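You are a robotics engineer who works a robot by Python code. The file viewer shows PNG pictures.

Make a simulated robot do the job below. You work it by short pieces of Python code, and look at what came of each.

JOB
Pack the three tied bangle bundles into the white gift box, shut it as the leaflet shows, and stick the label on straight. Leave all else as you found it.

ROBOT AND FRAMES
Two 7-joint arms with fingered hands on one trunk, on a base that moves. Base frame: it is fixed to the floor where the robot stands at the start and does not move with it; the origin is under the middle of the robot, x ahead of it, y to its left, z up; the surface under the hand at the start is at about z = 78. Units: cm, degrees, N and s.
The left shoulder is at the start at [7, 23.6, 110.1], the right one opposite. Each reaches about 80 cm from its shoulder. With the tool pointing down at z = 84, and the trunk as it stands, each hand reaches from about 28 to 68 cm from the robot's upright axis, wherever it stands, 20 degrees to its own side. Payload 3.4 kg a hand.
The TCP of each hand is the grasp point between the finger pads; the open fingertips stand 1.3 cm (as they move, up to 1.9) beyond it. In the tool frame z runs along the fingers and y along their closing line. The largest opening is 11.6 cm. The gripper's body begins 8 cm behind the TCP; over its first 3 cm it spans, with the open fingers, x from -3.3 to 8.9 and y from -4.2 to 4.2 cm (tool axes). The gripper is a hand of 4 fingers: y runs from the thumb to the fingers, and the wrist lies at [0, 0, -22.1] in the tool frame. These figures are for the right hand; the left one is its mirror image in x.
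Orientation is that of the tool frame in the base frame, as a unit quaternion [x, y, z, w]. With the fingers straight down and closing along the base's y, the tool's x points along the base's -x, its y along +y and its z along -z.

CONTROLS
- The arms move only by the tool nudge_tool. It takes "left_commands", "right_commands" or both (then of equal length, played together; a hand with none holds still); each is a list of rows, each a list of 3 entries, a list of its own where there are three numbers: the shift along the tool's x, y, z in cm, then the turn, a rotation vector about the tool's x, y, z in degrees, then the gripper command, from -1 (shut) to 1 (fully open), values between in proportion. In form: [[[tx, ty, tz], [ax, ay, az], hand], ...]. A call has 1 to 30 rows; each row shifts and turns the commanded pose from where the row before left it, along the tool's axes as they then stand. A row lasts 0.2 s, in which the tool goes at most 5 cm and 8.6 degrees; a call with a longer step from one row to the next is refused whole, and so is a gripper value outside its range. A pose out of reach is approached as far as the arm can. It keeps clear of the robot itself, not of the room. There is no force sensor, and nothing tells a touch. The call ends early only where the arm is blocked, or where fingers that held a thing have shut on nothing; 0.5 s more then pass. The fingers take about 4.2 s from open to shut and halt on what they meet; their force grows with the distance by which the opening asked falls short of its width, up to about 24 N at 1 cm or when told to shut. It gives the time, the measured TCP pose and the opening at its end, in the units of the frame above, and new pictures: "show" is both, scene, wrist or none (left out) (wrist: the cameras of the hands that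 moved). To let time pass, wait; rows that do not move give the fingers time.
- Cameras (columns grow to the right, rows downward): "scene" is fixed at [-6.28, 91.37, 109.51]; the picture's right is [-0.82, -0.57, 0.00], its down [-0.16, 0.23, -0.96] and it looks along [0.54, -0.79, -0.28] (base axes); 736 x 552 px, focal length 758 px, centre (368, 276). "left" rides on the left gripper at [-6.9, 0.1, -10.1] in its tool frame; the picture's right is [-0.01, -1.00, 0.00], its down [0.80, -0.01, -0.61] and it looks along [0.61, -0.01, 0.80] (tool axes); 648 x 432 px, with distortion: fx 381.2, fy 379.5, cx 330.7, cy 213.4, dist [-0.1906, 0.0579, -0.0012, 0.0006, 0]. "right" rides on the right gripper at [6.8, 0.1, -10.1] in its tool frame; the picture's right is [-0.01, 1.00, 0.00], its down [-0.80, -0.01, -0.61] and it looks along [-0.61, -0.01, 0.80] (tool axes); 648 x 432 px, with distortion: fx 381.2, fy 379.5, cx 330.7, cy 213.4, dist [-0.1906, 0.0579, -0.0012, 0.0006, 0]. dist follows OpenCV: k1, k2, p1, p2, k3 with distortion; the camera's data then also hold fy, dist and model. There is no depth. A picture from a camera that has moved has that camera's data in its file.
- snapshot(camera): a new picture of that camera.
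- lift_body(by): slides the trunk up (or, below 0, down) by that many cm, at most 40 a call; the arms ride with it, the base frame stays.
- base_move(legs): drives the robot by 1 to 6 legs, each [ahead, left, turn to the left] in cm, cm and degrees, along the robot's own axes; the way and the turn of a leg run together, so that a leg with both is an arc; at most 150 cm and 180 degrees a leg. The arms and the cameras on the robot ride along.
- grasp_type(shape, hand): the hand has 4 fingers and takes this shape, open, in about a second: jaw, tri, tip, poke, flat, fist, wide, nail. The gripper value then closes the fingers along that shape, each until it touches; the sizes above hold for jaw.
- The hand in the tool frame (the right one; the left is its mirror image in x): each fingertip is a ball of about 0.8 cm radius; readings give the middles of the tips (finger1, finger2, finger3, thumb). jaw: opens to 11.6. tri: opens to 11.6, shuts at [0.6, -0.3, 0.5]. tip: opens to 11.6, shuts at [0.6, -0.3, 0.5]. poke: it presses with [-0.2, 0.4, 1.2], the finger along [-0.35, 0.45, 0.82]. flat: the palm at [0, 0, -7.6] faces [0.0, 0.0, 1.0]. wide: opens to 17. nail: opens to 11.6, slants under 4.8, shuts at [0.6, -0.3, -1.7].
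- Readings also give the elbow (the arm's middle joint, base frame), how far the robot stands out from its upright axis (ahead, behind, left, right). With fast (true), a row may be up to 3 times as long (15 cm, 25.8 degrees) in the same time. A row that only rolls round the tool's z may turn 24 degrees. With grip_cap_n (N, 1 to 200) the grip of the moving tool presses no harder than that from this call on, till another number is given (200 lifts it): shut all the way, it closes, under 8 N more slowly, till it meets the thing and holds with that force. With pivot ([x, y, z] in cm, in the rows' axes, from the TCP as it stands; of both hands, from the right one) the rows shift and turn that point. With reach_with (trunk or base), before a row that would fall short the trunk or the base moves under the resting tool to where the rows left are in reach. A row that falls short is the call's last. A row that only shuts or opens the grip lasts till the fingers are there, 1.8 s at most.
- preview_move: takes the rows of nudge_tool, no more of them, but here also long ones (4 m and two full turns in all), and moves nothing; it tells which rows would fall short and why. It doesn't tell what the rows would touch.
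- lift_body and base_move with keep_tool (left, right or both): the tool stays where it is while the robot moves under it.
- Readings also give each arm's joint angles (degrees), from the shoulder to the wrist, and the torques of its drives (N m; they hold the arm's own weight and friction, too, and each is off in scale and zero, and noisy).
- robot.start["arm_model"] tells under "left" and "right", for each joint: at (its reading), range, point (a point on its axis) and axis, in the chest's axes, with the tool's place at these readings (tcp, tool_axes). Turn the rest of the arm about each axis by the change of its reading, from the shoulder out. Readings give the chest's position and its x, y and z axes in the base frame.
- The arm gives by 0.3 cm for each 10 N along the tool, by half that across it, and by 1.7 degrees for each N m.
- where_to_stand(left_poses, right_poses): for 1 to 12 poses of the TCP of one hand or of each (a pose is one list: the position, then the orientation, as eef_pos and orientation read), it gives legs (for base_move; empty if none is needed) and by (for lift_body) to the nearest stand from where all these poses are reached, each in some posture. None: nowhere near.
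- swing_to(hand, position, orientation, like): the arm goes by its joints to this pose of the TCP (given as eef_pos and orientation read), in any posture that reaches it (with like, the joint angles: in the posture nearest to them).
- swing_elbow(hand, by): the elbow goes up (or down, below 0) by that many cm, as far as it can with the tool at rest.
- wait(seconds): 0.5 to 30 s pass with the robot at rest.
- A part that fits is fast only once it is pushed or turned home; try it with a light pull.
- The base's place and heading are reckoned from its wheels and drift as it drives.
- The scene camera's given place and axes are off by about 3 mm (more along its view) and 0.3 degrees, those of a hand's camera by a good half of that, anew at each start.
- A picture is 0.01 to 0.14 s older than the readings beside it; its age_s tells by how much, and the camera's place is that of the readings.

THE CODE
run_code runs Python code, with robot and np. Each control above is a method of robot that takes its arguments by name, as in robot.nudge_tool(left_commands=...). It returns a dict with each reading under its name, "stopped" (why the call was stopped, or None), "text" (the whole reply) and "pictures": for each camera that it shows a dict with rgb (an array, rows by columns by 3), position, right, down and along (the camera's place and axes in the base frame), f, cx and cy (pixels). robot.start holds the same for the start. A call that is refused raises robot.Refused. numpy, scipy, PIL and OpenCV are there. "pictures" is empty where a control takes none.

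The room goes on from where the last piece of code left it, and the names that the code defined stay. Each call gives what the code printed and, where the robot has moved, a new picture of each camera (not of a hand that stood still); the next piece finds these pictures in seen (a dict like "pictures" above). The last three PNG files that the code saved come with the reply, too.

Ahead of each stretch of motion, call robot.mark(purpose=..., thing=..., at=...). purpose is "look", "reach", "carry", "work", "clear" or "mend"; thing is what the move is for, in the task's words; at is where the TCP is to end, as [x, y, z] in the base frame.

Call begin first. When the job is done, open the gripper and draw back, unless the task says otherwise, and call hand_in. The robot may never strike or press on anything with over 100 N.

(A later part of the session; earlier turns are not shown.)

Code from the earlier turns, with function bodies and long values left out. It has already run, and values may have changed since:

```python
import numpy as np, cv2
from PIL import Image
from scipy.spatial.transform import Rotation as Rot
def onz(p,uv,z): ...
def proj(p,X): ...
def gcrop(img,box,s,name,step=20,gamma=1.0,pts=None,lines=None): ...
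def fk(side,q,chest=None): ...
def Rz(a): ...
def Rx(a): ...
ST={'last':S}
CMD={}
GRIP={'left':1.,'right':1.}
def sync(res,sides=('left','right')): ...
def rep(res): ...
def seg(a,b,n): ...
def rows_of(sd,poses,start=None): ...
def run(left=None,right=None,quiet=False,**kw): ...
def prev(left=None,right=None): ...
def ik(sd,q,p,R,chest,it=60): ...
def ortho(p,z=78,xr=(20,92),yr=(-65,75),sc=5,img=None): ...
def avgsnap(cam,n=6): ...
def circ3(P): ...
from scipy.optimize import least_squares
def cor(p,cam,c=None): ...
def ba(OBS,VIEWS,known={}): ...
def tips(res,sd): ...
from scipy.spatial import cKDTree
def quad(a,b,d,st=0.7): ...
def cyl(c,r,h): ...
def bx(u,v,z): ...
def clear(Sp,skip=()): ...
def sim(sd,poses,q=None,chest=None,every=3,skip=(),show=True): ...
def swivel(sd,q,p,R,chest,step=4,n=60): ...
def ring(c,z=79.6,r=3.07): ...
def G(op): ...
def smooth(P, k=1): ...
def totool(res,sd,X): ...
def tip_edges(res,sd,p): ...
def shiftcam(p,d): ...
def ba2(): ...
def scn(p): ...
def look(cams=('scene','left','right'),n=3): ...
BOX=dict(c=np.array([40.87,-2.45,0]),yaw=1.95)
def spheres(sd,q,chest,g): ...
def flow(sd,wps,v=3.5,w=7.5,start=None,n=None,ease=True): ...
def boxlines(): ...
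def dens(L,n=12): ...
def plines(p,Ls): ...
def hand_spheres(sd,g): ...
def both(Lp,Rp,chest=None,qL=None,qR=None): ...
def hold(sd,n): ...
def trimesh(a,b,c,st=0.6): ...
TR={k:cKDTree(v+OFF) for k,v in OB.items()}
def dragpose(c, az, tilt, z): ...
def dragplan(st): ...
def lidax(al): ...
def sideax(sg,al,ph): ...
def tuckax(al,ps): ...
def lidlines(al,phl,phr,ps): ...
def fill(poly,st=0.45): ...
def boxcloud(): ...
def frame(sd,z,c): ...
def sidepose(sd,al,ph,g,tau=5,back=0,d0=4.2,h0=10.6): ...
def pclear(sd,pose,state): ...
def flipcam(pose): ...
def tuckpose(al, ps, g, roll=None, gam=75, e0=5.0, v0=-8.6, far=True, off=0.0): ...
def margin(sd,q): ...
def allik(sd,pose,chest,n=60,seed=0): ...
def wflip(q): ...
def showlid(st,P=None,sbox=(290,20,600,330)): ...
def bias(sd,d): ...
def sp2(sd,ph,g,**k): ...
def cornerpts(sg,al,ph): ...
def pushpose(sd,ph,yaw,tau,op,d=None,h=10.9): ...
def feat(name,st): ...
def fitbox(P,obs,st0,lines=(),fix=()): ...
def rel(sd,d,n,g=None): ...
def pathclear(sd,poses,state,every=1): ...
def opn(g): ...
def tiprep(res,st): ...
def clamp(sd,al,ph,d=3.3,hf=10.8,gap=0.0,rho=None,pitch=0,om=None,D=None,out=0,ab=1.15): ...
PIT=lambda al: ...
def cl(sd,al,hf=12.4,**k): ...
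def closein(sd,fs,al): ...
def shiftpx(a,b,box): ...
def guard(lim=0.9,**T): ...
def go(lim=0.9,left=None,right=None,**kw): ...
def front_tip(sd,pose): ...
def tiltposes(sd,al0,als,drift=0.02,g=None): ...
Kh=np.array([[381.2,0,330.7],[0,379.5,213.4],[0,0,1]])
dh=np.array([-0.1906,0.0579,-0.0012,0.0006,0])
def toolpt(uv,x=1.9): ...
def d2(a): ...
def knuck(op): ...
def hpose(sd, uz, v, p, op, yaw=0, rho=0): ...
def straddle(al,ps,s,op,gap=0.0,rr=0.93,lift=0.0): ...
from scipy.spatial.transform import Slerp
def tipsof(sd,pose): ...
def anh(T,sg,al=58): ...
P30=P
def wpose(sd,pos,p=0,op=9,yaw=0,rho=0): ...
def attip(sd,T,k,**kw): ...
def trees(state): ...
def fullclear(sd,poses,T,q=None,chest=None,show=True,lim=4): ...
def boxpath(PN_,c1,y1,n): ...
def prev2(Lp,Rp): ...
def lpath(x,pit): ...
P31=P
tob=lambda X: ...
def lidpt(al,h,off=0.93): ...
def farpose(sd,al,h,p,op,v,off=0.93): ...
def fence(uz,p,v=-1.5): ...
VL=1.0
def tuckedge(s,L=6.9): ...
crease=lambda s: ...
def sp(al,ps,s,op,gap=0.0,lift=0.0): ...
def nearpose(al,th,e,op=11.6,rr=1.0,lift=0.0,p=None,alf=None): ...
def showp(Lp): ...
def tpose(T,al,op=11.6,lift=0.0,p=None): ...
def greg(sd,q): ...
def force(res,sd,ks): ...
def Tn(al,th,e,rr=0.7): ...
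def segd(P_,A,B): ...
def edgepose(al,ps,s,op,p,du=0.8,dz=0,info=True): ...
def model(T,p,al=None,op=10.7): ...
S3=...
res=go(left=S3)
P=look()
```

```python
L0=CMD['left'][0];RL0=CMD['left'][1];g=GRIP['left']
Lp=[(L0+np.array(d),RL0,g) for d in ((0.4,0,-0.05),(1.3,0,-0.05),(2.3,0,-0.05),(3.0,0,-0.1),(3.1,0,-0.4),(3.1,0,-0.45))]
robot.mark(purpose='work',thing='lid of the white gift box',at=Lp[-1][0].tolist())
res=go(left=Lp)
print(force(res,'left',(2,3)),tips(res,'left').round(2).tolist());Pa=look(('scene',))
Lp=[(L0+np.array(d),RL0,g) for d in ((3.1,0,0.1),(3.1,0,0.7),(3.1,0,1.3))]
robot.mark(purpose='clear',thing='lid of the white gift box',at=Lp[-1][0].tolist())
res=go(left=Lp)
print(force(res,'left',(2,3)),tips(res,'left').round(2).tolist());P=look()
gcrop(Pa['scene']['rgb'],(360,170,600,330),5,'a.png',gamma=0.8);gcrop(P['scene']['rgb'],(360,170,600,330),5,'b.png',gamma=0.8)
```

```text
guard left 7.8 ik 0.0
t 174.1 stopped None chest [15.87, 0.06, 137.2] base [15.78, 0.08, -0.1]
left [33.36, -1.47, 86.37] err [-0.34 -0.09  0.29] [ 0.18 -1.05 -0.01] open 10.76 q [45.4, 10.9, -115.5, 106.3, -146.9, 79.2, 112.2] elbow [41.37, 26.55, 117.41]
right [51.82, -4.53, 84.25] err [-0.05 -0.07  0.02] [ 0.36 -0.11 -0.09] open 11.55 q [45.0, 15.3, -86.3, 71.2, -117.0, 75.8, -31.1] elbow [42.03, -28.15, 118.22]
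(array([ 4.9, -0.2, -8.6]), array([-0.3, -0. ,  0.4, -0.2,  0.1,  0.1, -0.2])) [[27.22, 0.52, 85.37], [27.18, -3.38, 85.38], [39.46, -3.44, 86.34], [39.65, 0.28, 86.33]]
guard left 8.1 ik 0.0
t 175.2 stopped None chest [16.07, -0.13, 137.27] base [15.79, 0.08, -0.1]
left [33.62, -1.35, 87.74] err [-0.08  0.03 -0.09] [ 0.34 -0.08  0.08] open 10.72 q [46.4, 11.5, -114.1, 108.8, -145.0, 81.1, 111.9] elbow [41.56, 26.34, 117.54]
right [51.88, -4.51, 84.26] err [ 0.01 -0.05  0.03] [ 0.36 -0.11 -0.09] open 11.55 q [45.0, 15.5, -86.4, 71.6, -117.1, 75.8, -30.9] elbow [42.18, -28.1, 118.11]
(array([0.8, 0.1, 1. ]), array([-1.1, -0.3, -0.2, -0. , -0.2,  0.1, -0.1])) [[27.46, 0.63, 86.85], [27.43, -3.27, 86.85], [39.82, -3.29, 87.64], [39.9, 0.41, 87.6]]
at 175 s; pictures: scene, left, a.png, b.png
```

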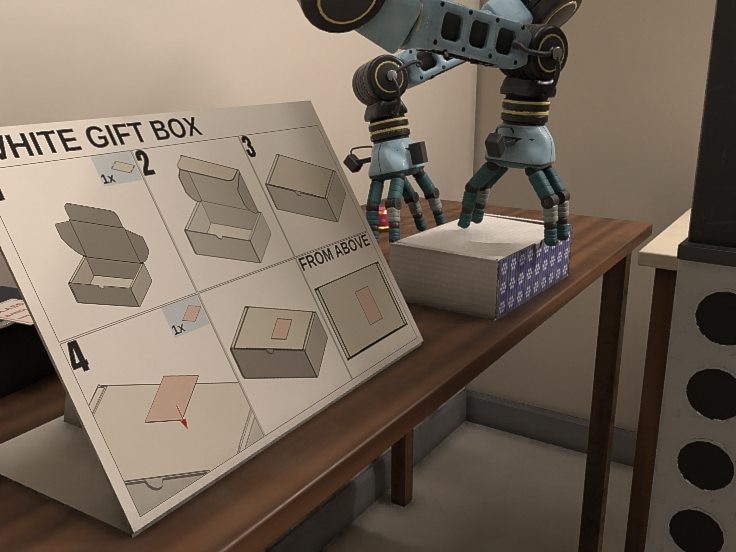

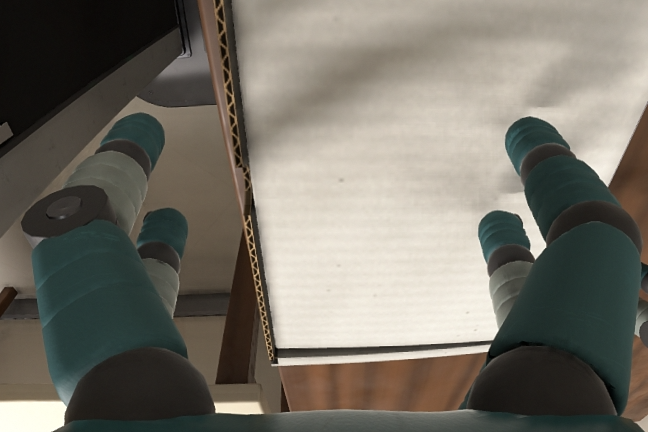

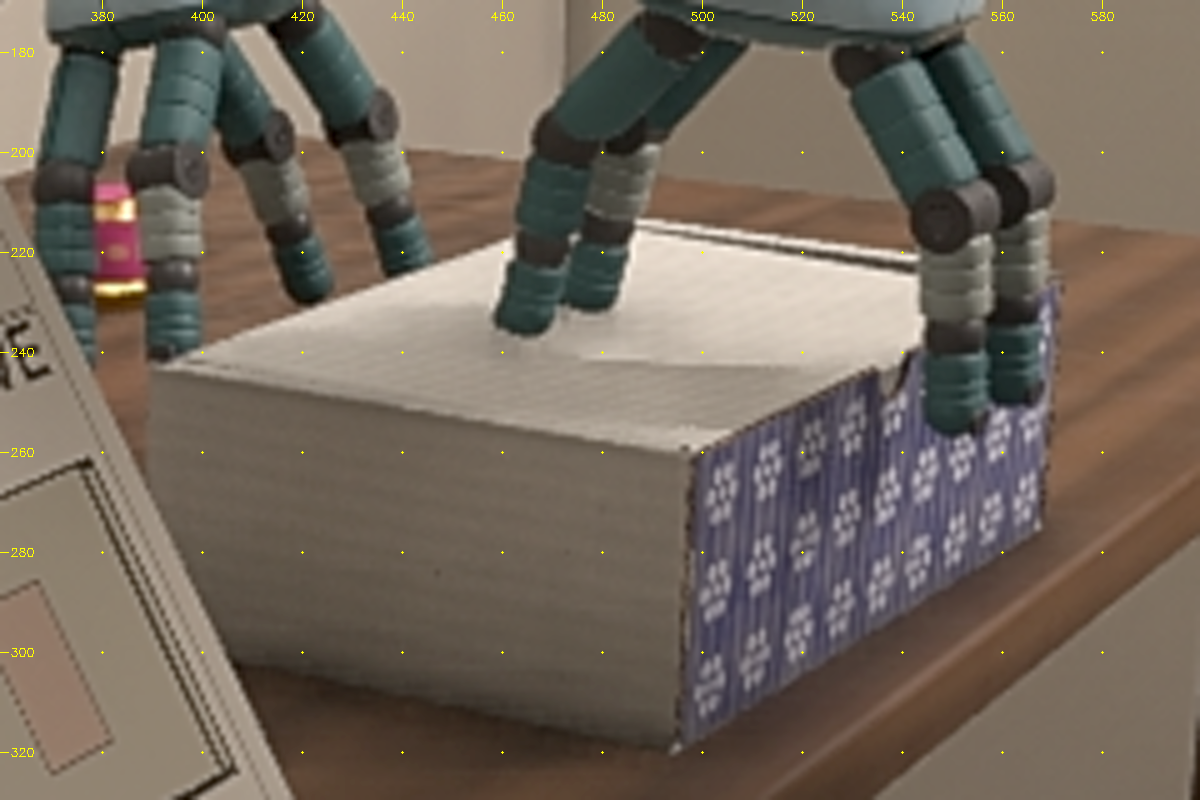

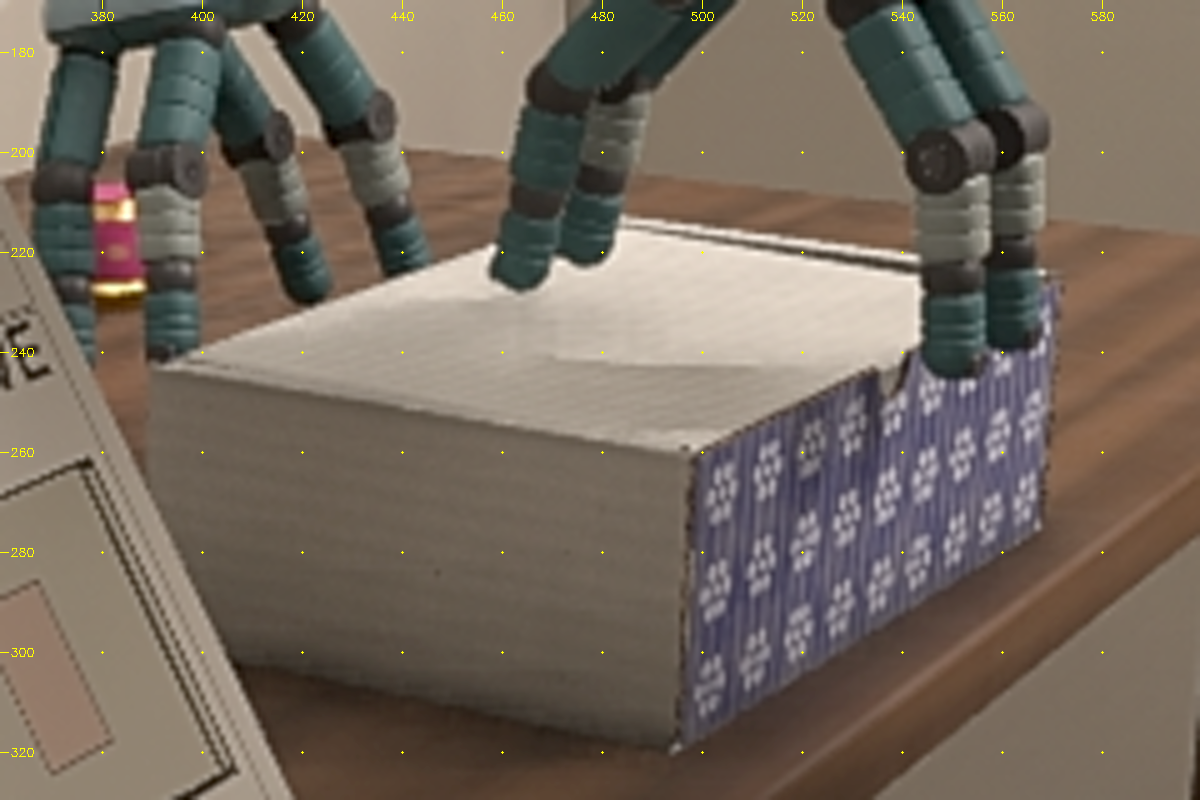

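```python
P40=P;BOX.update(c=np.array([37.85,-2.6,0]),yaw=-1.2)
_fk0=fk
def fk(side,q,chest=None):
    t,R,pts,axs=_fk0(side,q)
    if chest is None:return t,R,pts,axs
    B=Rz(chest[3] if len(chest)>3 else ST['last']['robot x, y, heading'][2]);c=np.array(chest[:3])
    return B@t+c,B@R,pts@B.T+c,axs@B.T
def sidepin(pt,az,gam,op):
    # right hand pointing along azimuth az, pitched down by gam; camera-side fingertip pair meets at pt
    a=np.radians(az);g_=np.radians(gam);z=np.array([np.cos(a)*np.cos(g_),np.sin(a)*np.cos(g_),-np.sin(g_)]);c=np.array([np.sin(a),-np.cos(a),0])
    return np.array(pt,float)-1.9*c-0.5*z,frame('right',z,c),G(op)
LB0=np.array([57.9-0.26,49.2,85.4]);LY=12
PK=sidepin(LB0+Rz(LY)@[1.2,1.2,0],100,20,2.0);PL=sidepin(bx(-2.65,-3.35,87.5),100-LY+BOX['yaw'],50,0)
TK=attip('left',bx(-0.6,-0.4,86.7),2,yaw=-90,op=10.7,rho=-2)
print(PK[0],PL[0],TK[0],tob(tipsof('left',TK)).round(1))
qq=lambda p:list(map(float,np.r_[p[0],Rot.from_matrix(p[1]).as_quat()]))
print(robot.where_to_stand(right_poses=[qq(PK)])['text']);print(robot.where_to_stand(right_poses=[qq(PK),qq(PL)],left_poses=[qq(TK)])['text'])
for ch in ((16,0,118,40),(20,8,120,25),(22,12,122,15),(24,16,124,5),(24,20,126,0),(20,14,124,25),(18,18,120,15)):
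    R1=flow('right',[((54,8,92),sidepin((0,0,0),95,65,0)[1],G(6)),sidepin((60,30,89),100,28,2),PK]);R2=flow('right',[sidepin((59,30,90),100,25,0),sidepin((54,11,92),95,35,0),sidepin(bx(-2.65,-3.35,91),88,48,0),PL],start=PK)
    q0=ik('right',ST['last']['right_joint angles'],R1[6][0],R1[6][1],ch,it=200)[0]
    Q,rows=fullclear('right',R1[6:]+R2,{k:TR[k] for k in ('leaflet','pots','holder')},q=q0,chest=ch,show=False);E=[np.linalg.norm(fk('right',q,ch)[0]-p[0]) for q,p in zip(Q,R1[6:]+R2)]
    QL,rl=fullclear('left',flow('left',[TK]),{'leaflet':TR['leaflet']},chest=ch,show=False)
    print(ch,'err %.1f'%max(E),'pick',np.round(Q[len(R1)-7]),'place',np.round(Q[-1]),{k:round(min(v),1) for k,v in rows.items()},'left',np.round(QL[-1]),round(min(rl['leaflet']),1))
```

```text
[56.77 49.83 85.57] [33.22 -6.11 87.88] [35.33  3.16 87.13] [[-4.7 11.8 86.6]
 [-0.9 11.9 86.7]
 [-0.6 -0.4 86.7]
 [-4.4 -0.5 86.6]]
legs: [[7.5, 30.0, 0.0]]
by: -20.0
legs: [[0.0, 22.5, 0.0], [0.0, 0.0, -15.0]]
by: -40.0
(16, 0, 118, 40) err 5.1 pick [ 47.   1. -55.  46. -78.  25. -70.] place [  25.   91. -147.  144. -100.  -55.  -78.] {'leaflet': np.float64(5.7), 'pots': np.float64(10.1), 'holder': np.float64(1.5)} left [  75.   -9. -101.  116. -109.   89.   -3.] 10.3
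(20, 8, 120, 25) err 3.6 pick [ 41.  -3. -63.  55. -82.  26. -69.] place [  47.  129. -147.  144.  -12.   19. -172.] {'leaflet': np.float64(5.7), 'pots': np.float64(10.6), 'holder': np.float64(1.5)} left [  68.  -16. -105.  115. -115.   92.   18.] 1.7
(22, 12, 122, 15) err 2.3 pick [ 37. -10. -64.  51. -81.  30. -78.] place [  57.  135. -147.  144.  -55.   22. -135.] {'leaflet': np.float64(5.7), 'pots': np.float64(10.6), 'holder': np.float64(1.5)} left [  60.  -18. -107.  110. -121.   95.   26.] -2.1
(24, 16, 124, 5) err 0.9 pick [ 32. -15. -67.  48. -80.  35. -86.] place [  48.  124. -131.  144.  -62.   19. -123.] {'leaflet': np.float64(5.1), 'pots': np.float64(10.6), 'holder': np.float64(1.5)} left [  44.  -17. -105.  104. -134.  102.   27.] -4.6
(24, 20, 126, 0) err 0.0 pick [ 31. -14. -68.  47. -77.  39. -92.] place [  19.  113. -102.  136.  -25.   17. -152.] {'leaflet': np.float64(3.7), 'pots': np.float64(10.6), 'holder': np.float64(1.5)} left [  29.  -19.  -99.   93. -149.  105.   18.] -1.9
(20, 14, 124, 25) err 0.6 pick [ 34.   7. -65.  64. -76.  25. -77.] place [  47.  132. -147.  141.  -14.   16. -172.] {'leaflet': np.float64(5.7), 'pots': np.float64(10.6), 'holder': np.float64(1.5)} left [  33.  -20. -101.   98. -145.  106.   -1.] 6.0
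(18, 18, 120, 15) err 0.7 pick [ 39.   4. -66.  66. -79.  33. -72.] place [  47.  140. -125.  144.  -44.   32. -134.] {'leaflet': np.float64(5.7), 'pots': np.float64(10.6), 'holder': np.float64(1.5)} left [  23.  -23.  -89.   95. -156.  115.   -5.] 3.9
at 175 s; pictures: scene
```

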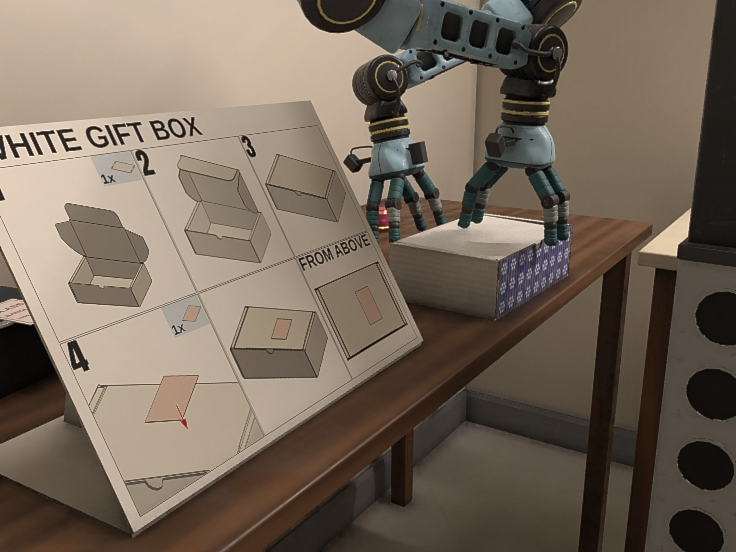

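```python
def f(x): return np.r_[proj(P['scene'],np.array([x[0],x[1],x[2]]))[0]-(680,257),proj(P30['right'],np.array([x[0],-x[1]+0.16,x[2]]))[0]-(597,38)]
r_=least_squares(f,[6,10,85]);print(r_.x,r_.fun)
gcrop(P['scene']['rgb'],(620,180,736,400),4,'a.png',gamma=0.6)
print(np.linalg.norm(np.diff(fk('right',[50,0,0,2,0,0,0])[2][[1,5]],axis=0)),ST['last']['stands out'])
```

```text
[ 9.71 10.76 89.34] [-0.04  0.05  0.03  0.02]
57.78777650637621 [48.2, 26.3, 32.8, 34.8]
at 175 s; pictures: a.png
```

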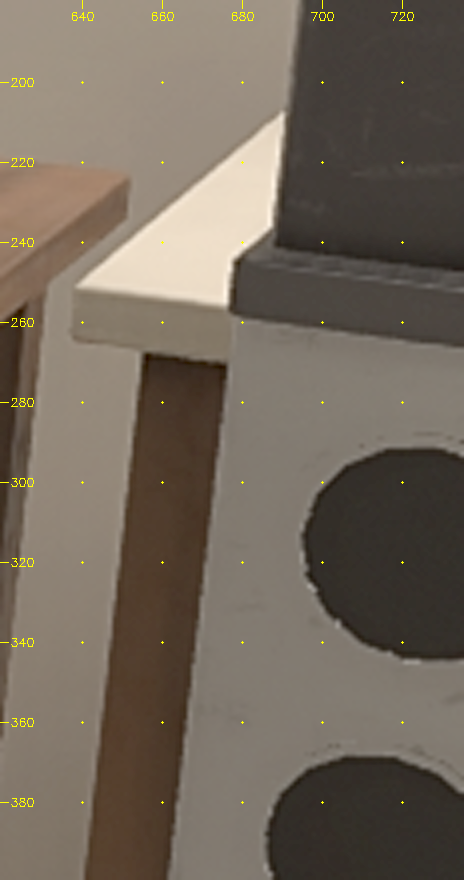

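```python
print('clutter',[onz(P31['left'],uv,2).round() for uv in [(57,410),(45,380),(20,325)]])
b0=np.array([15.78,0.08,0]);LEG=(6.5,21,40)
def arc(f,leg=LEG):
    t=np.radians(leg[2]*f);return Rz(leg[2]*f/2)@[leg[0]*f,leg[1]*f,0]*np.sinc(t/2/np.pi),leg[2]*f
d1,h1=arc(1);b1=b0+d1;print(b1)
GAM=22
PK=sidepin(LB0+Rz(LY)@[1.2,1.2,0],100,GAM,2.2);PP=sidepin(LB0+Rz(LY)@[1.2,1.2,0]+[3.0,-14,4.2],100,GAM,2.2)
RS=(b0+Rz(-h1)@(PP[0]-b1),Rz(-h1)@PP[1],PP[2]);print(RS[0])
Rp=flow('right',[(CMD['right'][0]+[2.2,-2.0,3.0],Slerp([0,1],Rot.from_matrix([CMD['right'][1],RS[1]]))(0.25).as_matrix(),G(9.3)),RS],n=17)
LW=wpose('left',(36.5,8,98),op=10.7,p=3)
Lp=flow('left',[(CMD['left'][0]+[0.3,1,3],None),LW],n=12)
TT={k:TR[k] for k in ('leaflet','pots','holder')};TT['box']=cKDTree(np.vstack([boxcloud(),fill(lidlines(90,88,88,90)[0])]))
QR,_=fullclear('right',Rp,TT);QL,_=fullclear('left',Lp,TT);both(Lp,Rp);prev2(Lp,Rp)
for f_ in np.linspace(0,1,9):
    d,h=arc(f_);ch=(*(np.array([16,0,137.2])+d),h);print(round(f_,2),[(sd,{k:round(float((T.query(A[:,:3])[0]-A[:,3]).min()),1) for k,T in TT.items()}) for sd,A in (('R',np.vstack(spheres('right',QR[-1],ch,RS[2]))),('L',np.vstack(spheres('left',QL[-1],ch,LW[2]))))])
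fullclear('right',flow('right',[PK],start=PP),TT,q=QR[-1],chest=ch,lim=8);
```

```text
clutter [array([-175.,   23.,    2.]), array([-145.,   30.,    2.]), array([-106.,   41.,    2.])]
[14.73 21.59  0.  ]
[ 59.44 -17.96  89.79]
  right box [ 3.9  4.2  4.6  5.   5.5  5.9  6.4  6.8  7.2  7.4  7.8  8.2  8.7  9.3 10.  10.6 10.9]
  ikerr 0.0 q end [   0.   43.  -35.   77.  -44.   39. -115.] j5 min -117.0 j6 max 75.0
  left box [ 1.7  2.8  4.1  5.1  6.1  7.   7.9  8.7  9.4 10.  10.5 10.7]
  ikerr 0.0 q end [  59.   37. -106.  135. -129.   84.  103.] j5 min -144.0 j6 max 86.0
hand-hand [ 9.4  9.8 10.5 10.9 11.2 11.8 12.6 13.7 15.2 17.  18.8 20.5 21.8 23.1 24.5 25.6 26.2]
every row is in reach
0.0 [('R', {'leaflet': 39.6, 'pots': 8.0, 'holder': 62.0, 'box': 10.7}), ('L', {'leaflet': 11.0, 'pots': 24.4, 'holder': 38.2, 'box': 10.6})]
0.12 [('R', {'leaflet': 34.5, 'pots': 8.5, 'holder': 55.5, 'box': 10.9}), ('L', {'leaflet': 6.2, 'pots': 25.8, 'holder': 38.2, 'box': 10.8})]
0.25 [('R', {'leaflet': 29.6, 'pots': 4.7, 'holder': 49.0, 'box': 12.3}), ('L', {'leaflet': 2.3, 'pots': 28.2, 'holder': 34.8, 'box': 12.0})]
0.38 [('R', {'leaflet': 25.0, 'pots': 2.9, 'holder': 42.4, 'box': 13.7}), ('L', {'leaflet': 2.0, 'pots': 31.4, 'holder': 32.0, 'box': 13.8})]
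0.5 [('R', {'leaflet': 20.6, 'pots': 2.8, 'holder': 35.8, 'box': 14.5}), ('L', {'leaflet': 2.8, 'pots': 35.1, 'holder': 30.2, 'box': 16.3})]
0.62 [('R', {'leaflet': 16.7, 'pots': 6.6, 'holder': 29.3, 'box': 14.8}), ('L', {'leaflet': 4.1, 'pots': 39.3, 'holder': 29.5, 'box': 19.2})]
0.75 [('R', {'leaflet': 13.5, 'pots': 10.1, 'holder': 22.8, 'box': 15.1}), ('L', {'leaflet': 5.7, 'pots': 43.8, 'holder': 29.5, 'box': 22.3})]
0.88 [('R', {'leaflet': 9.9, 'pots': 11.5, 'holder': 16.4, 'box': 16.9}), ('L', {'leaflet': 7.6, 'pots': 47.7, 'holder': 30.2, 'box': 25.6})]
1.0 [('R', {'leaflet': 8.2, 'pots': 14.9, 'holder': 10.2, 'box': 17.6}), ('L', {'leaflet': 9.9, 'pots': 47.6, 'holder': 31.9, 'box': 28.9})]
  right leaflet [8.1 8.1 6.9 4.7 2.8 2. ]
  right holder [8.9 6.3 3.2 1.5 1.6 1.5]
  ikerr 0.0 q end [  18.   18.  -43.   50.  -50.   36. -117.] j5 min -50.0 j6 max 38.0
at 175 s; pictures: scene
```

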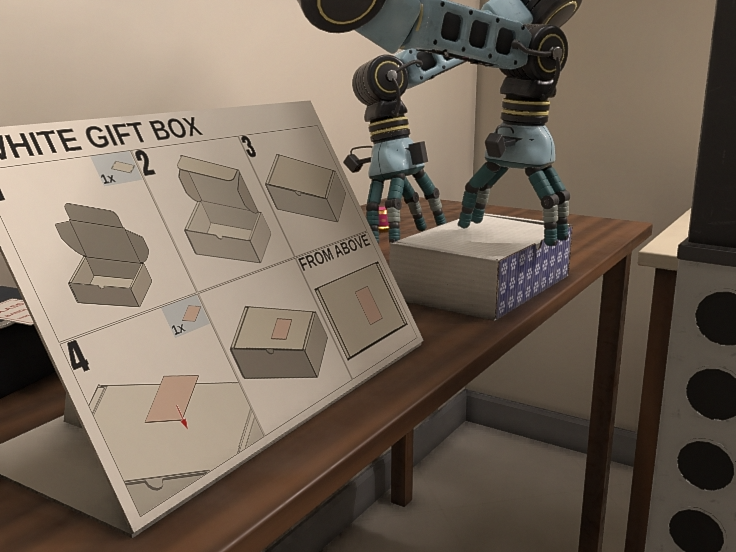

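```python
AZ=103
PK=sidepin(LB0+Rz(LY)@[1.2,1.2,0],AZ,GAM,2.2);PP=sidepin(LB0+Rz(LY)@[1.2,1.2,0]+[2.6,-12,6.0],AZ,GAM+4,2.2)
LW=wpose('left',(33.5,5,99),op=10.7,p=4)
Lp=flow('left',[(CMD['left'][0]+[0,0.8,3],None),LW],n=11);QL,_=fullclear('left',Lp,TT,show=False)
for LEG in ((5.5,16,45),(5.5,13,48),(6.5,17,42)):
    d1,h1=arc(1,LEG);b1=b0+d1;RS=(b0+Rz(-h1)@(PP[0]-b1),Rz(-h1)@PP[1],PP[2])
    Rp=flow('right',[(CMD['right'][0]+[2.2,-2.0,3.0],Slerp([0,1],Rot.from_matrix([CMD['right'][1],RS[1]]))(0.25).as_matrix(),G(9.3)),RS],n=17);QR,_=fullclear('right',Rp,TT,show=False)
    M={}
    for f_ in np.linspace(0,1,17):
        d,h=arc(f_,LEG);ch=(*(np.array([16,0,137.2])+d),h)
        for sd,A in (('R',np.vstack(spheres('right',QR[-1],ch,RS[2]))),('L',np.vstack(spheres('left',QL[-1],ch,LW[2])))):
            for k,T in TT.items():M[sd+k]=min(M.get(sd+k,99),round(float((T.query(A[:,:3])[0]-A[:,3]).min()),1))
    print(LEG,b1,RS[0],M);fullclear('right',flow('right',[PK],start=PP),TT,q=QR[-1],chest=ch,lim=8);prev2(Lp,Rp)
```

```text
(5.5, 16, 45) [14.76 16.54  0.  ] [ 62.36 -16.49  91.62] {'Rleaflet': 8.9, 'Rpots': 5.1, 'Rholder': 9.1, 'Rbox': 12.8, 'Lleaflet': 5.7, 'Lpots': 26.9, 'Lholder': 34.6, 'Lbox': 11.5}
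  right leaflet [9.  9.1 7.5 5.5 3.6 2.6]
  right holder [7.9 5.5 2.7 1.5 1.5 1.3]
  ikerr 0.0 q end [  23.   14.  -39.   41.  -52.   39. -119.] j5 min -53.0 j6 max 39.0
every row is in reach
(5.5, 13, 48) [15.52 13.78  0.  ] [ 62.96 -16.49  91.62] {'Rleaflet': 8.9, 'Rpots': 5.0, 'Rholder': 9.1, 'Rbox': 13.1, 'Lleaflet': 6.1, 'Lpots': 26.9, 'Lholder': 35.5, 'Lbox': 11.5}
  right leaflet [9.  9.1 8.  6.1 4.1 3.1]
  right holder [7.9 5.5 2.7 1.5 1.5 1.3]
  ikerr 0.0 q end [  23.   13.  -37.   40.  -52.   37. -119.] j5 min -54.0 j6 max 37.0
every row is in reach
(6.5, 17, 42) [15.76 17.88  0.  ] [ 61.53 -14.36  91.62] {'Rleaflet': 8.9, 'Rpots': 5.1, 'Rholder': 9.1, 'Rbox': 11.7, 'Lleaflet': 5.1, 'Lpots': 26.9, 'Lholder': 33.3, 'Lbox': 11.5}
  right leaflet [9.  9.1 7.5 5.6 3.7 2.7]
  right holder [7.9 5.5 2.7 1.5 1.5 1.3]
  ikerr 0.0 q end [  22.   13.  -41.   43.  -53.   39. -118.] j5 min -55.0 j6 max 39.0
every row is in reach
at 175 s; pictures: scene
```

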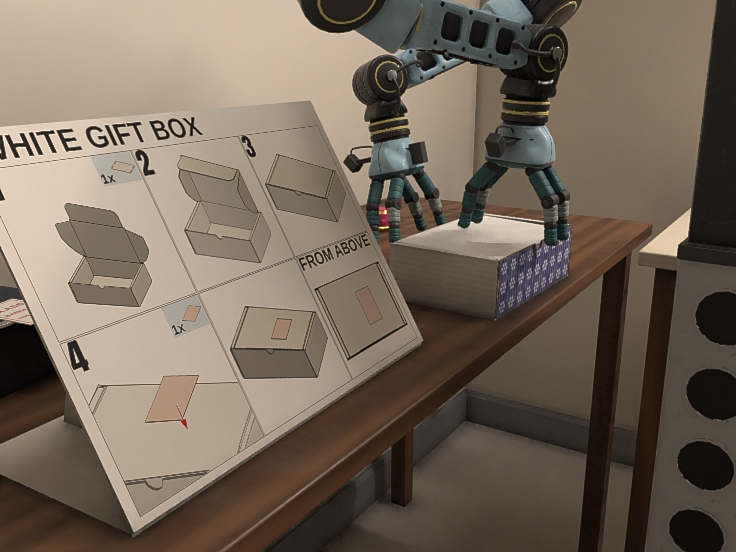

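```python
LEG=(5.5,13,48)
d1,h1=arc(1,LEG);b1=b0+d1;RS=(b0+Rz(-h1)@(PP[0]-b1),Rz(-h1)@PP[1],PP[2])
Rp=flow('right',[(CMD['right'][0]+[2.2,-2.0,3.0],Slerp([0,1],Rot.from_matrix([CMD['right'][1],RS[1]]))(0.25).as_matrix(),G(9.3)),RS],n=16)
robot.mark(purpose='reach',thing='label',at=PK[0].tolist())
res=go(left=Lp,right=Rp)
M={}
for f_ in np.linspace(0,1,17):
    d,h=arc(f_,LEG);ch=(*(np.array([16,0,137.2])+d),h)
    for sd in ('right','left'):
        A=np.vstack(spheres(sd,res[sd+'_joint angles'],ch,GRIP[sd]))
        for k,T in TT.items():M[sd+k]=min(M.get(sd+k,99),round(float((T.query(A[:,:3])[0]-A[:,3]).min()),1))
print(M);assert min(M.values())>3.5
P41=look();RES41=res
gcrop(P41['left']['rgb'],(0,0,648,432),2,'a.png',step=40,lines=plines(P41['left'],boxlines()[:2]))
res=robot.base_move(legs=[list(LEG)]);ST['last']=res;sync(res);rep(res)
P=look()
LBL=lambda o,y:[[o+Rz(y)@np.array(c,float) for c in ((0,0,0),(7.7,0,0),(7.7,5.1,0),(0,5.1,0),(0,0,0))]]
gcrop(P['right']['rgb'],(0,0,648,432),2,'b.png',step=40,lines=plines(P['right'],LBL(LB0,LY)),gamma=0.8)
```

```text
guard left 8.2 ik 0.0
guard right 7.0 ik 0.0
t 179.7 stopped None chest [16.03, -0.19, 137.15] base [15.78, 0.08, -0.1]
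left [33.49, 4.99, 98.97] err [-0.01 -0.01 -0.03] [0.33 0.38 0.07] open 10.72 q [56.3, 28.3, -104.9, 134.9, -128.5, 89.6, 110.5] elbow [43.41, 34.2, 122.36]
right [63.01, -16.47, 91.67] err [0.05 0.02 0.05] [ 0.36 -0.08  0.02] open 2.22 q [4.6, 44.9, -38.5, 83.9, -53.2, 27.9, -98.6] elbow [26.64, -41.59, 116.98]
{'rightleaflet': 8.9, 'rightpots': 5.3, 'rightholder': 9.4, 'rightbox': 13.1, 'leftleaflet': 6.2, 'leftpots': 27.0, 'leftholder': 35.7, 'leftbox': 11.5}
t 182.7 stopped None chest [15.65, 13.69, 137.29] base [15.16, 13.4, 49.0]
left [23.5, 30.18, 98.87] err [0. 0. 0.] [0. 0. 0.] open 10.72 q [56.4, 28.3, -104.8, 134.9, -128.5, 89.6, 110.5] elbow [8.27, 56.68, 122.62]
right [58.92, 38.2, 91.74] err [0. 0. 0.] [0. 0. 0.] open 2.22 q [4.7, 44.9, -38.6, 83.9, -53.2, 27.9, -98.6] elbow [54.21, -5.54, 116.59]
at 183 s; pictures: scene, right, left, a.png, b.png
```

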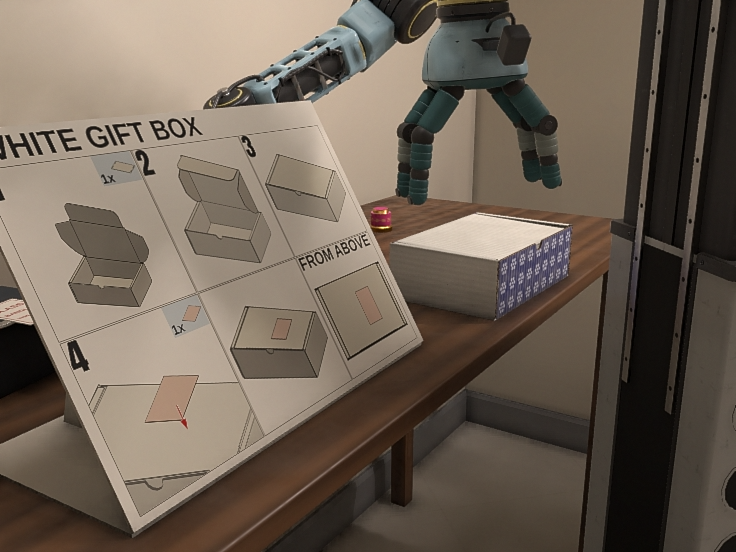

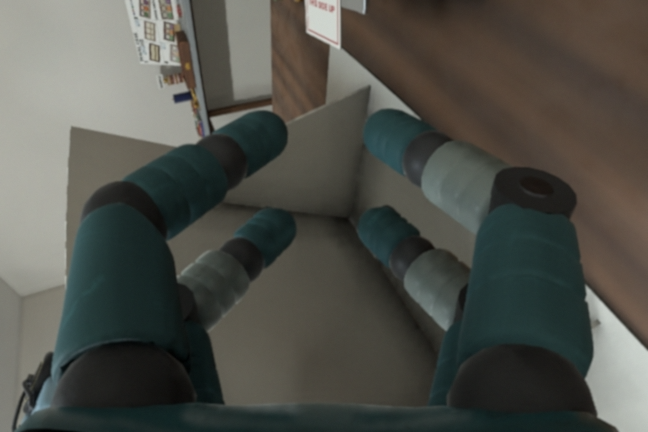

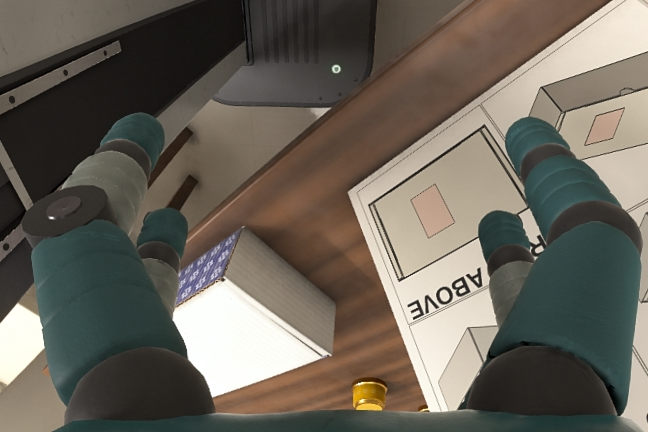

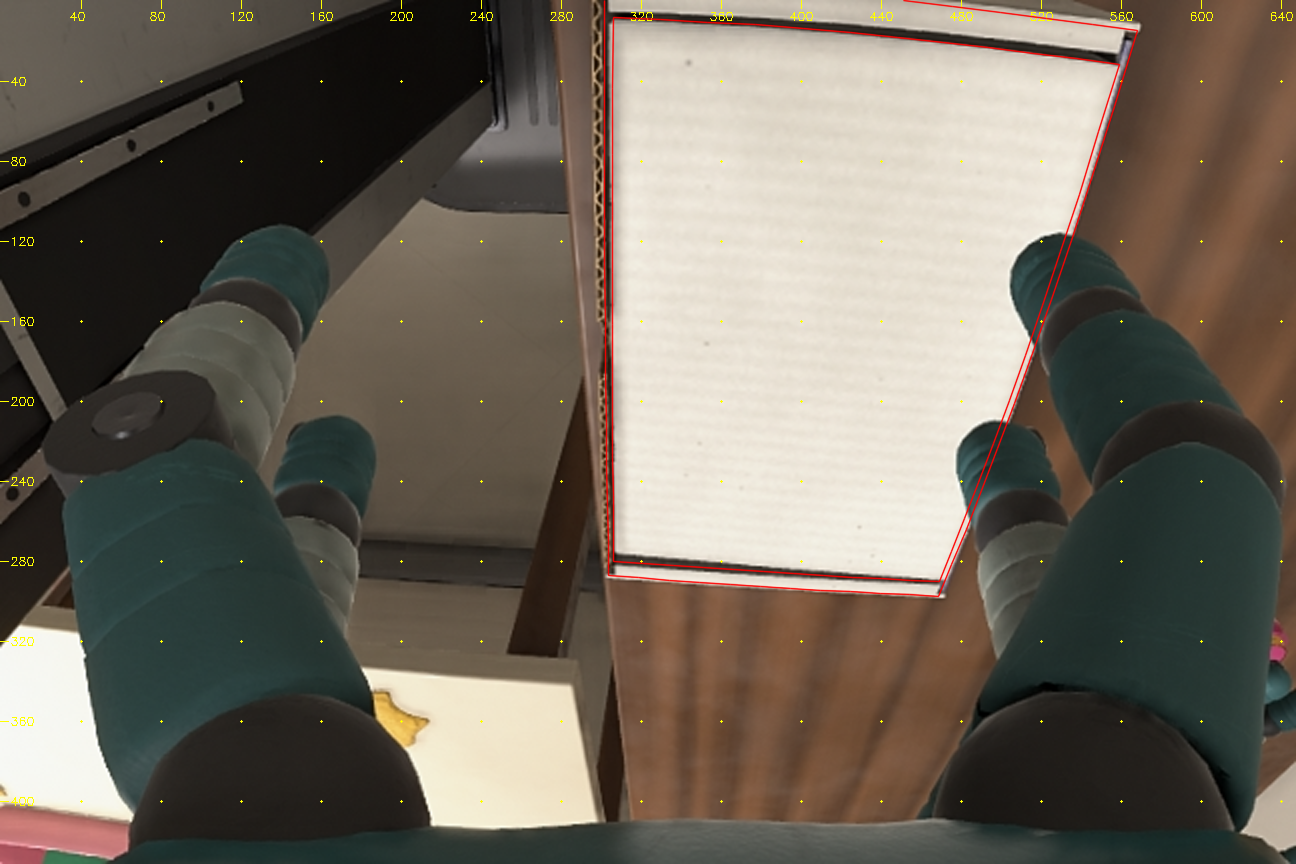

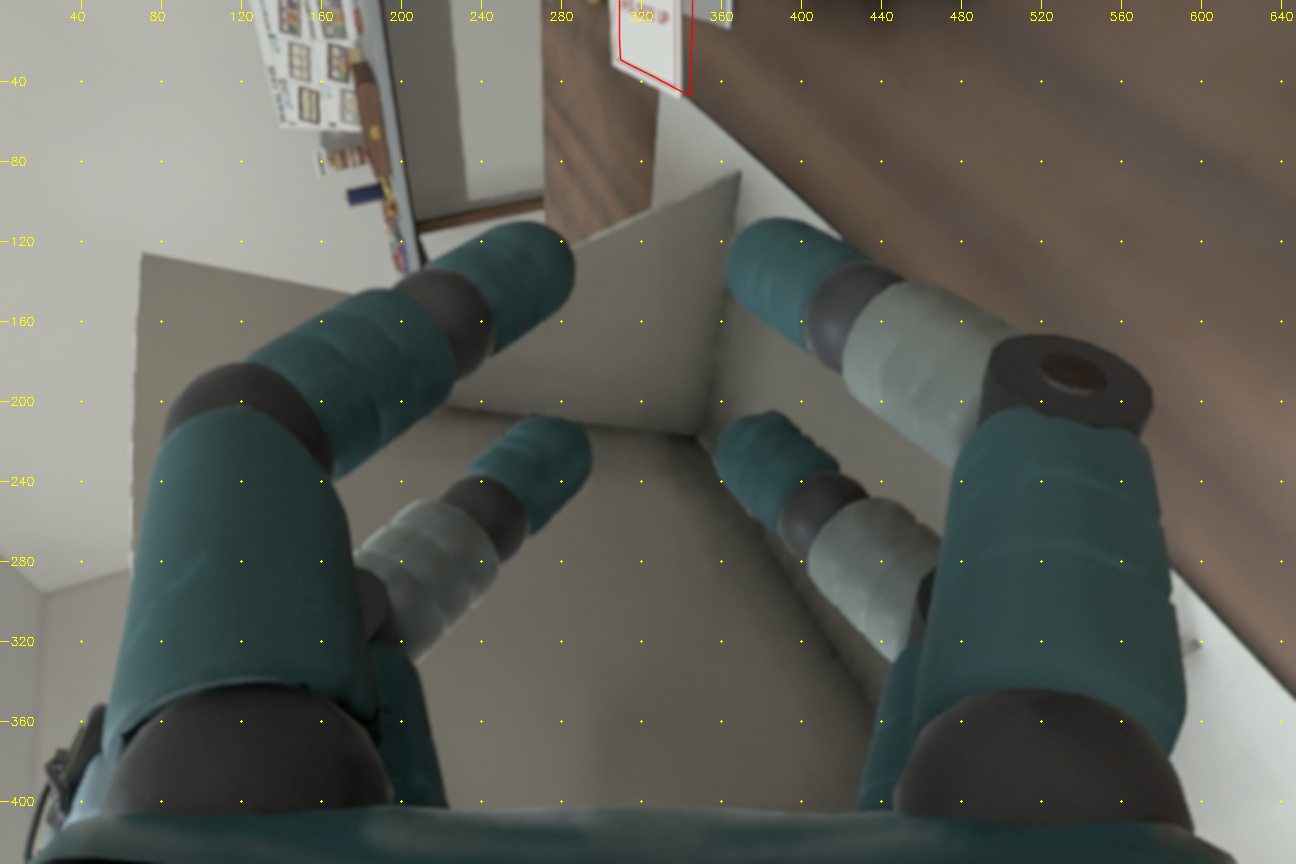

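```python
P42=P;RES42=res
gcrop(P['left']['rgb'],(350,100,550,300),6,'a.png',step=10)
print([onz(P['right'],uv,85.4).round(2) for uv in [(341,49),(305,31),(365,14)]])
PA=sidepin(LB0+Rz(LY)@[1.1,-2.4,0.7],AZ,GAM,2.2)
Rp=flow('right',[PA],v=2.2);Q,_=fullclear('right',Rp,TT,lim=6);prev(right=Rp+[PK])
robot.mark(purpose='reach',thing='label',at=PK[0].tolist())
res=go(right=Rp)
print(clear(np.vstack(spheres('right',res['right_joint angles'],res['chest position'],GRIP['right'])),('lid','box','holder')))
P=look();gcrop(P['right']['rgb'],(0,0,648,432),2,'b.png',step=40,lines=plines(P['right'],LBL(LB0,LY)),gamma=0.8)
gcrop(P['scene']['rgb'],(0,260,100,360),8,'c.png',gamma=0.7,lines=plines(P['scene'],LBL(LB0,LY)))
```

```text
[array([57.34, 49.6 , 85.4 ]), array([56.12, 54.96, 85.4 ]), array([60.28, 47.62, 85.4 ])]
  right leaflet [8.8 8.8 8.5 7.6 6.6 5.8]
  right holder [7.9 6.2 4.1 2.4 1.7 1.7]
  ikerr 0.0 q end [  16.   21.  -36.   53.  -52.   36. -115.] j5 min -53.0 j6 max 36.0
right every row is in reach
right fingertips at the last pose, as now bent (base frame): [[58.8, 49.9, 83.6], [55.1, 49.0, 83.6], [54.8, 50.4, 87.1], [58.5, 51.2, 87.1]]
guard right 1.7 ik 0.0
t 185.2 stopped None chest [15.65, 13.71, 137.29] base [15.16, 13.4, 49.0]
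left [23.48, 30.17, 98.87] err [-0.02 -0.01  0.  ] [0. 0. 0.] open 10.72 q [56.3, 28.3, -104.9, 135.0, -128.6, 89.6, 110.6] elbow [8.27, 56.68, 122.62]
right [57.52, 46.21, 86.13] err [ 0.05  0.01 -0.16] [-0.21 -0.22  0.02] open 2.23 q [15.2, 21.5, -36.6, 54.2, -52.5, 35.1, -114.4] elbow [49.92, 4.7, 112.7]
('leaflet', 5.8)
at 185 s; pictures: scene, right, a.png, b.png, c.png
```

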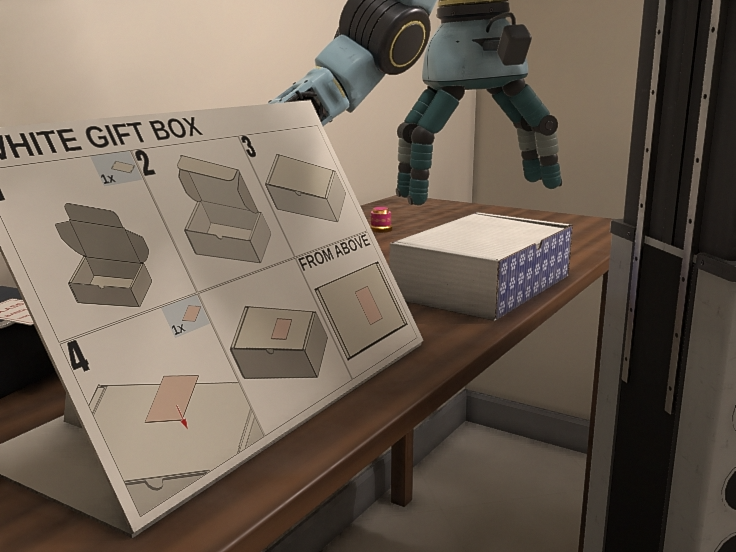

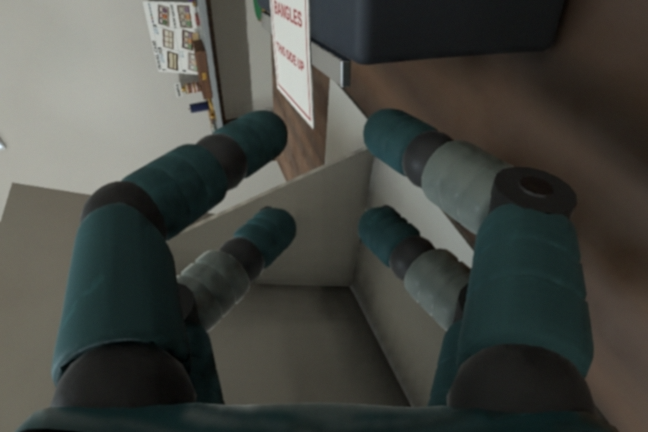

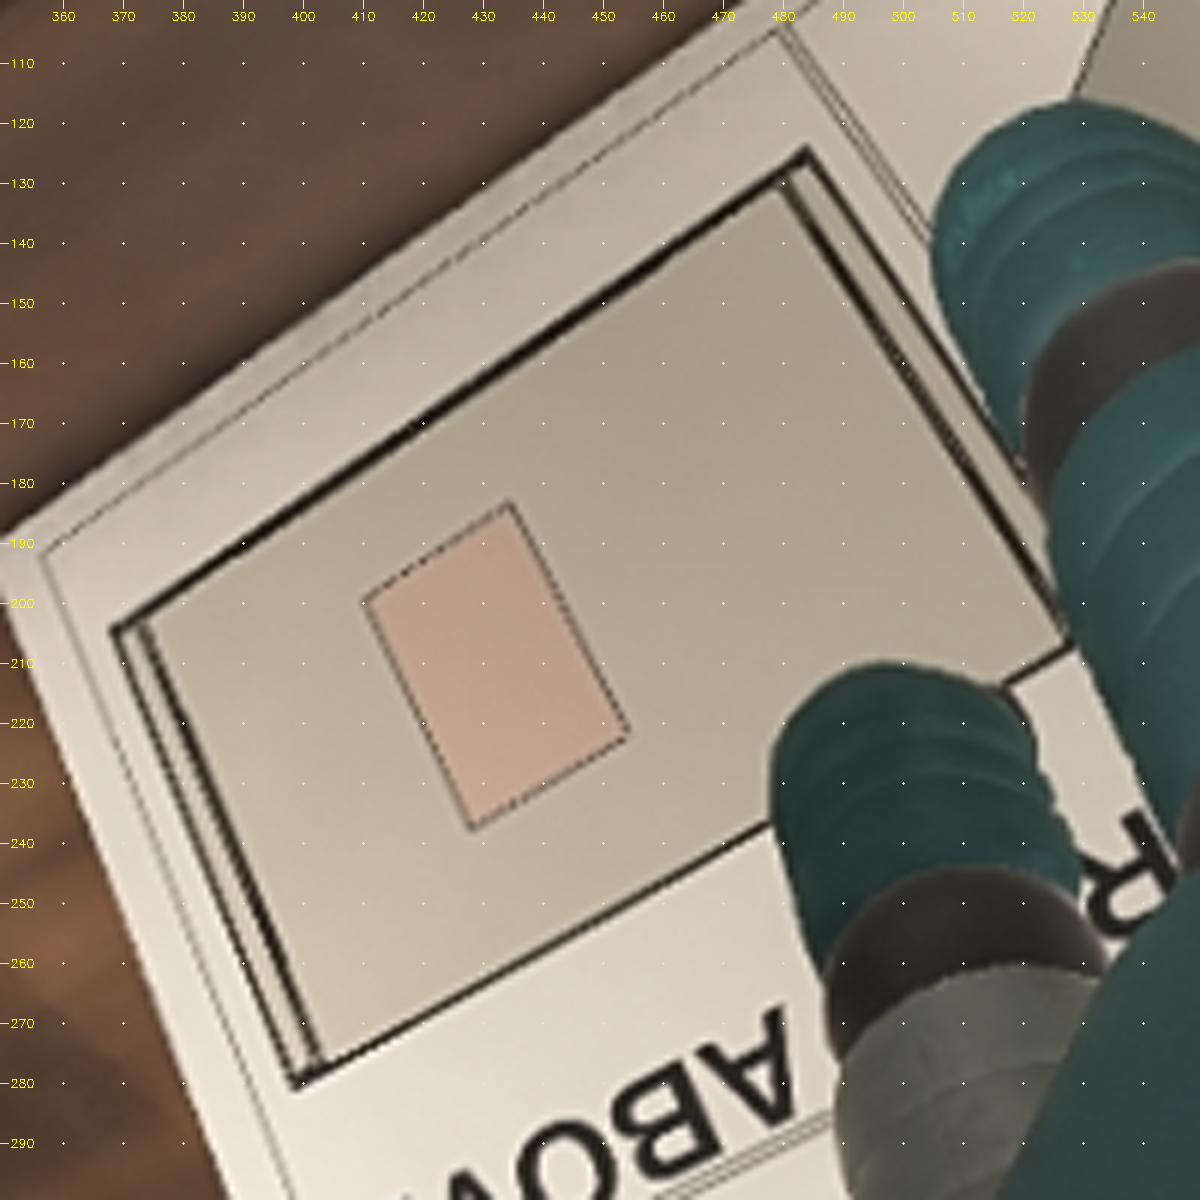

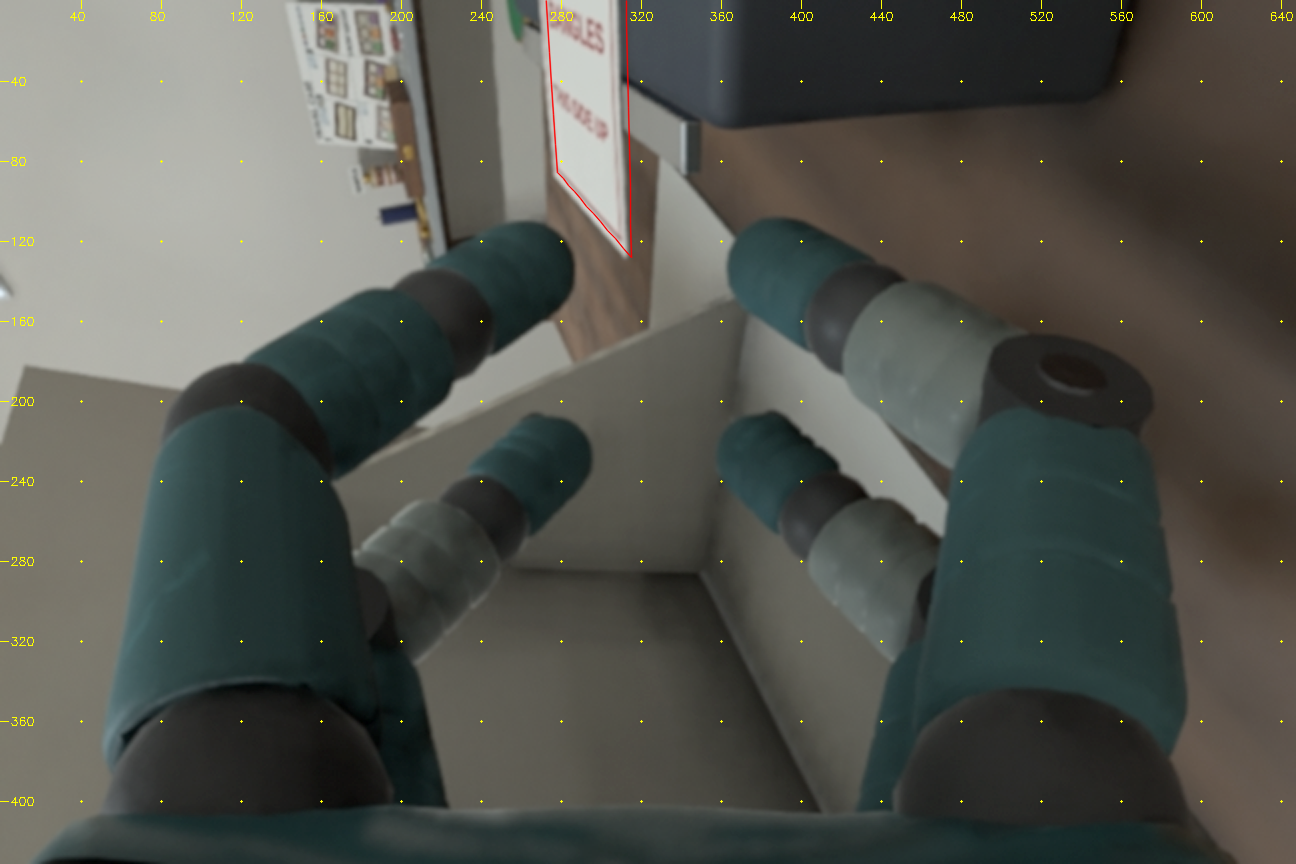

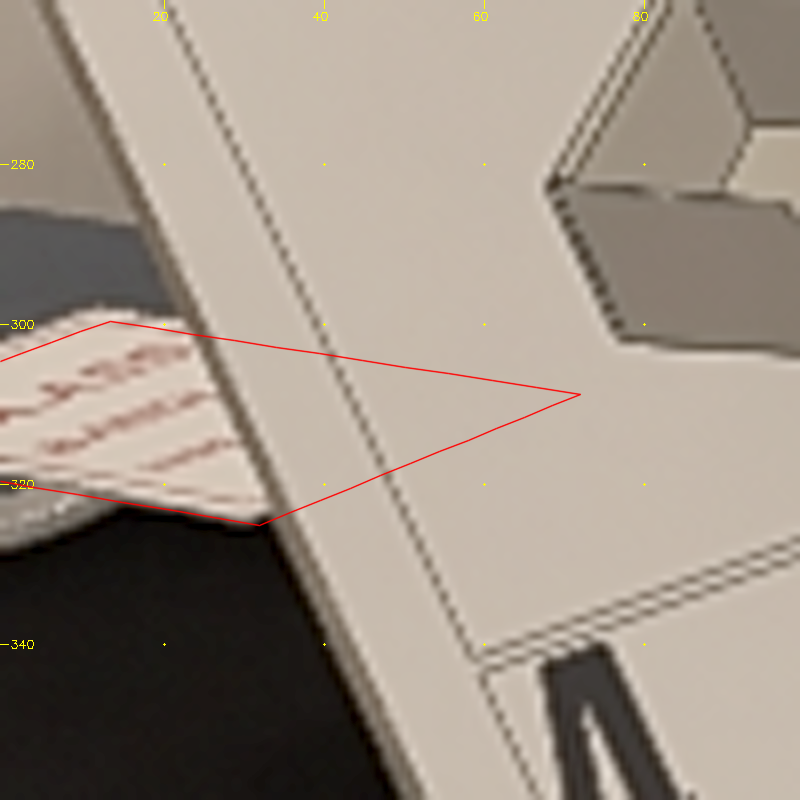

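```python
P43=P
und=lambda U:cv2.undistortPoints(np.array(U,float)[:,None],Kh,dh)[:,0]
Hm=cv2.getPerspectiveTransform(und([(483.7,123.8),(367.8,204.3),(398.7,280.7),(528.7,207)]).astype(np.float32),np.array([(-7.65,12.15),(-7.65,-12.15),(7.65,-12.15),(7.65,12.15)],np.float32))
X=cv2.perspectiveTransform(und([(434.3,183),(409.6,199.2),(428,237.8),(454.3,221.6)])[:,None],Hm)[:,0];print(X.round(2),X.mean(0).round(2))
gcrop(P42['right']['rgb'],(290,0,380,60),10,'a.png',step=10);gcrop(P43['right']['rgb'],(260,20,380,140),8,'b.png',step=10)
```

```text
[[-3.93  0.66]
 [-3.95 -4.45]
 [ 3.65 -4.23]
 [ 3.58  0.94]] [-0.16 -1.77]
at 185 s; pictures: a.png, b.png
```

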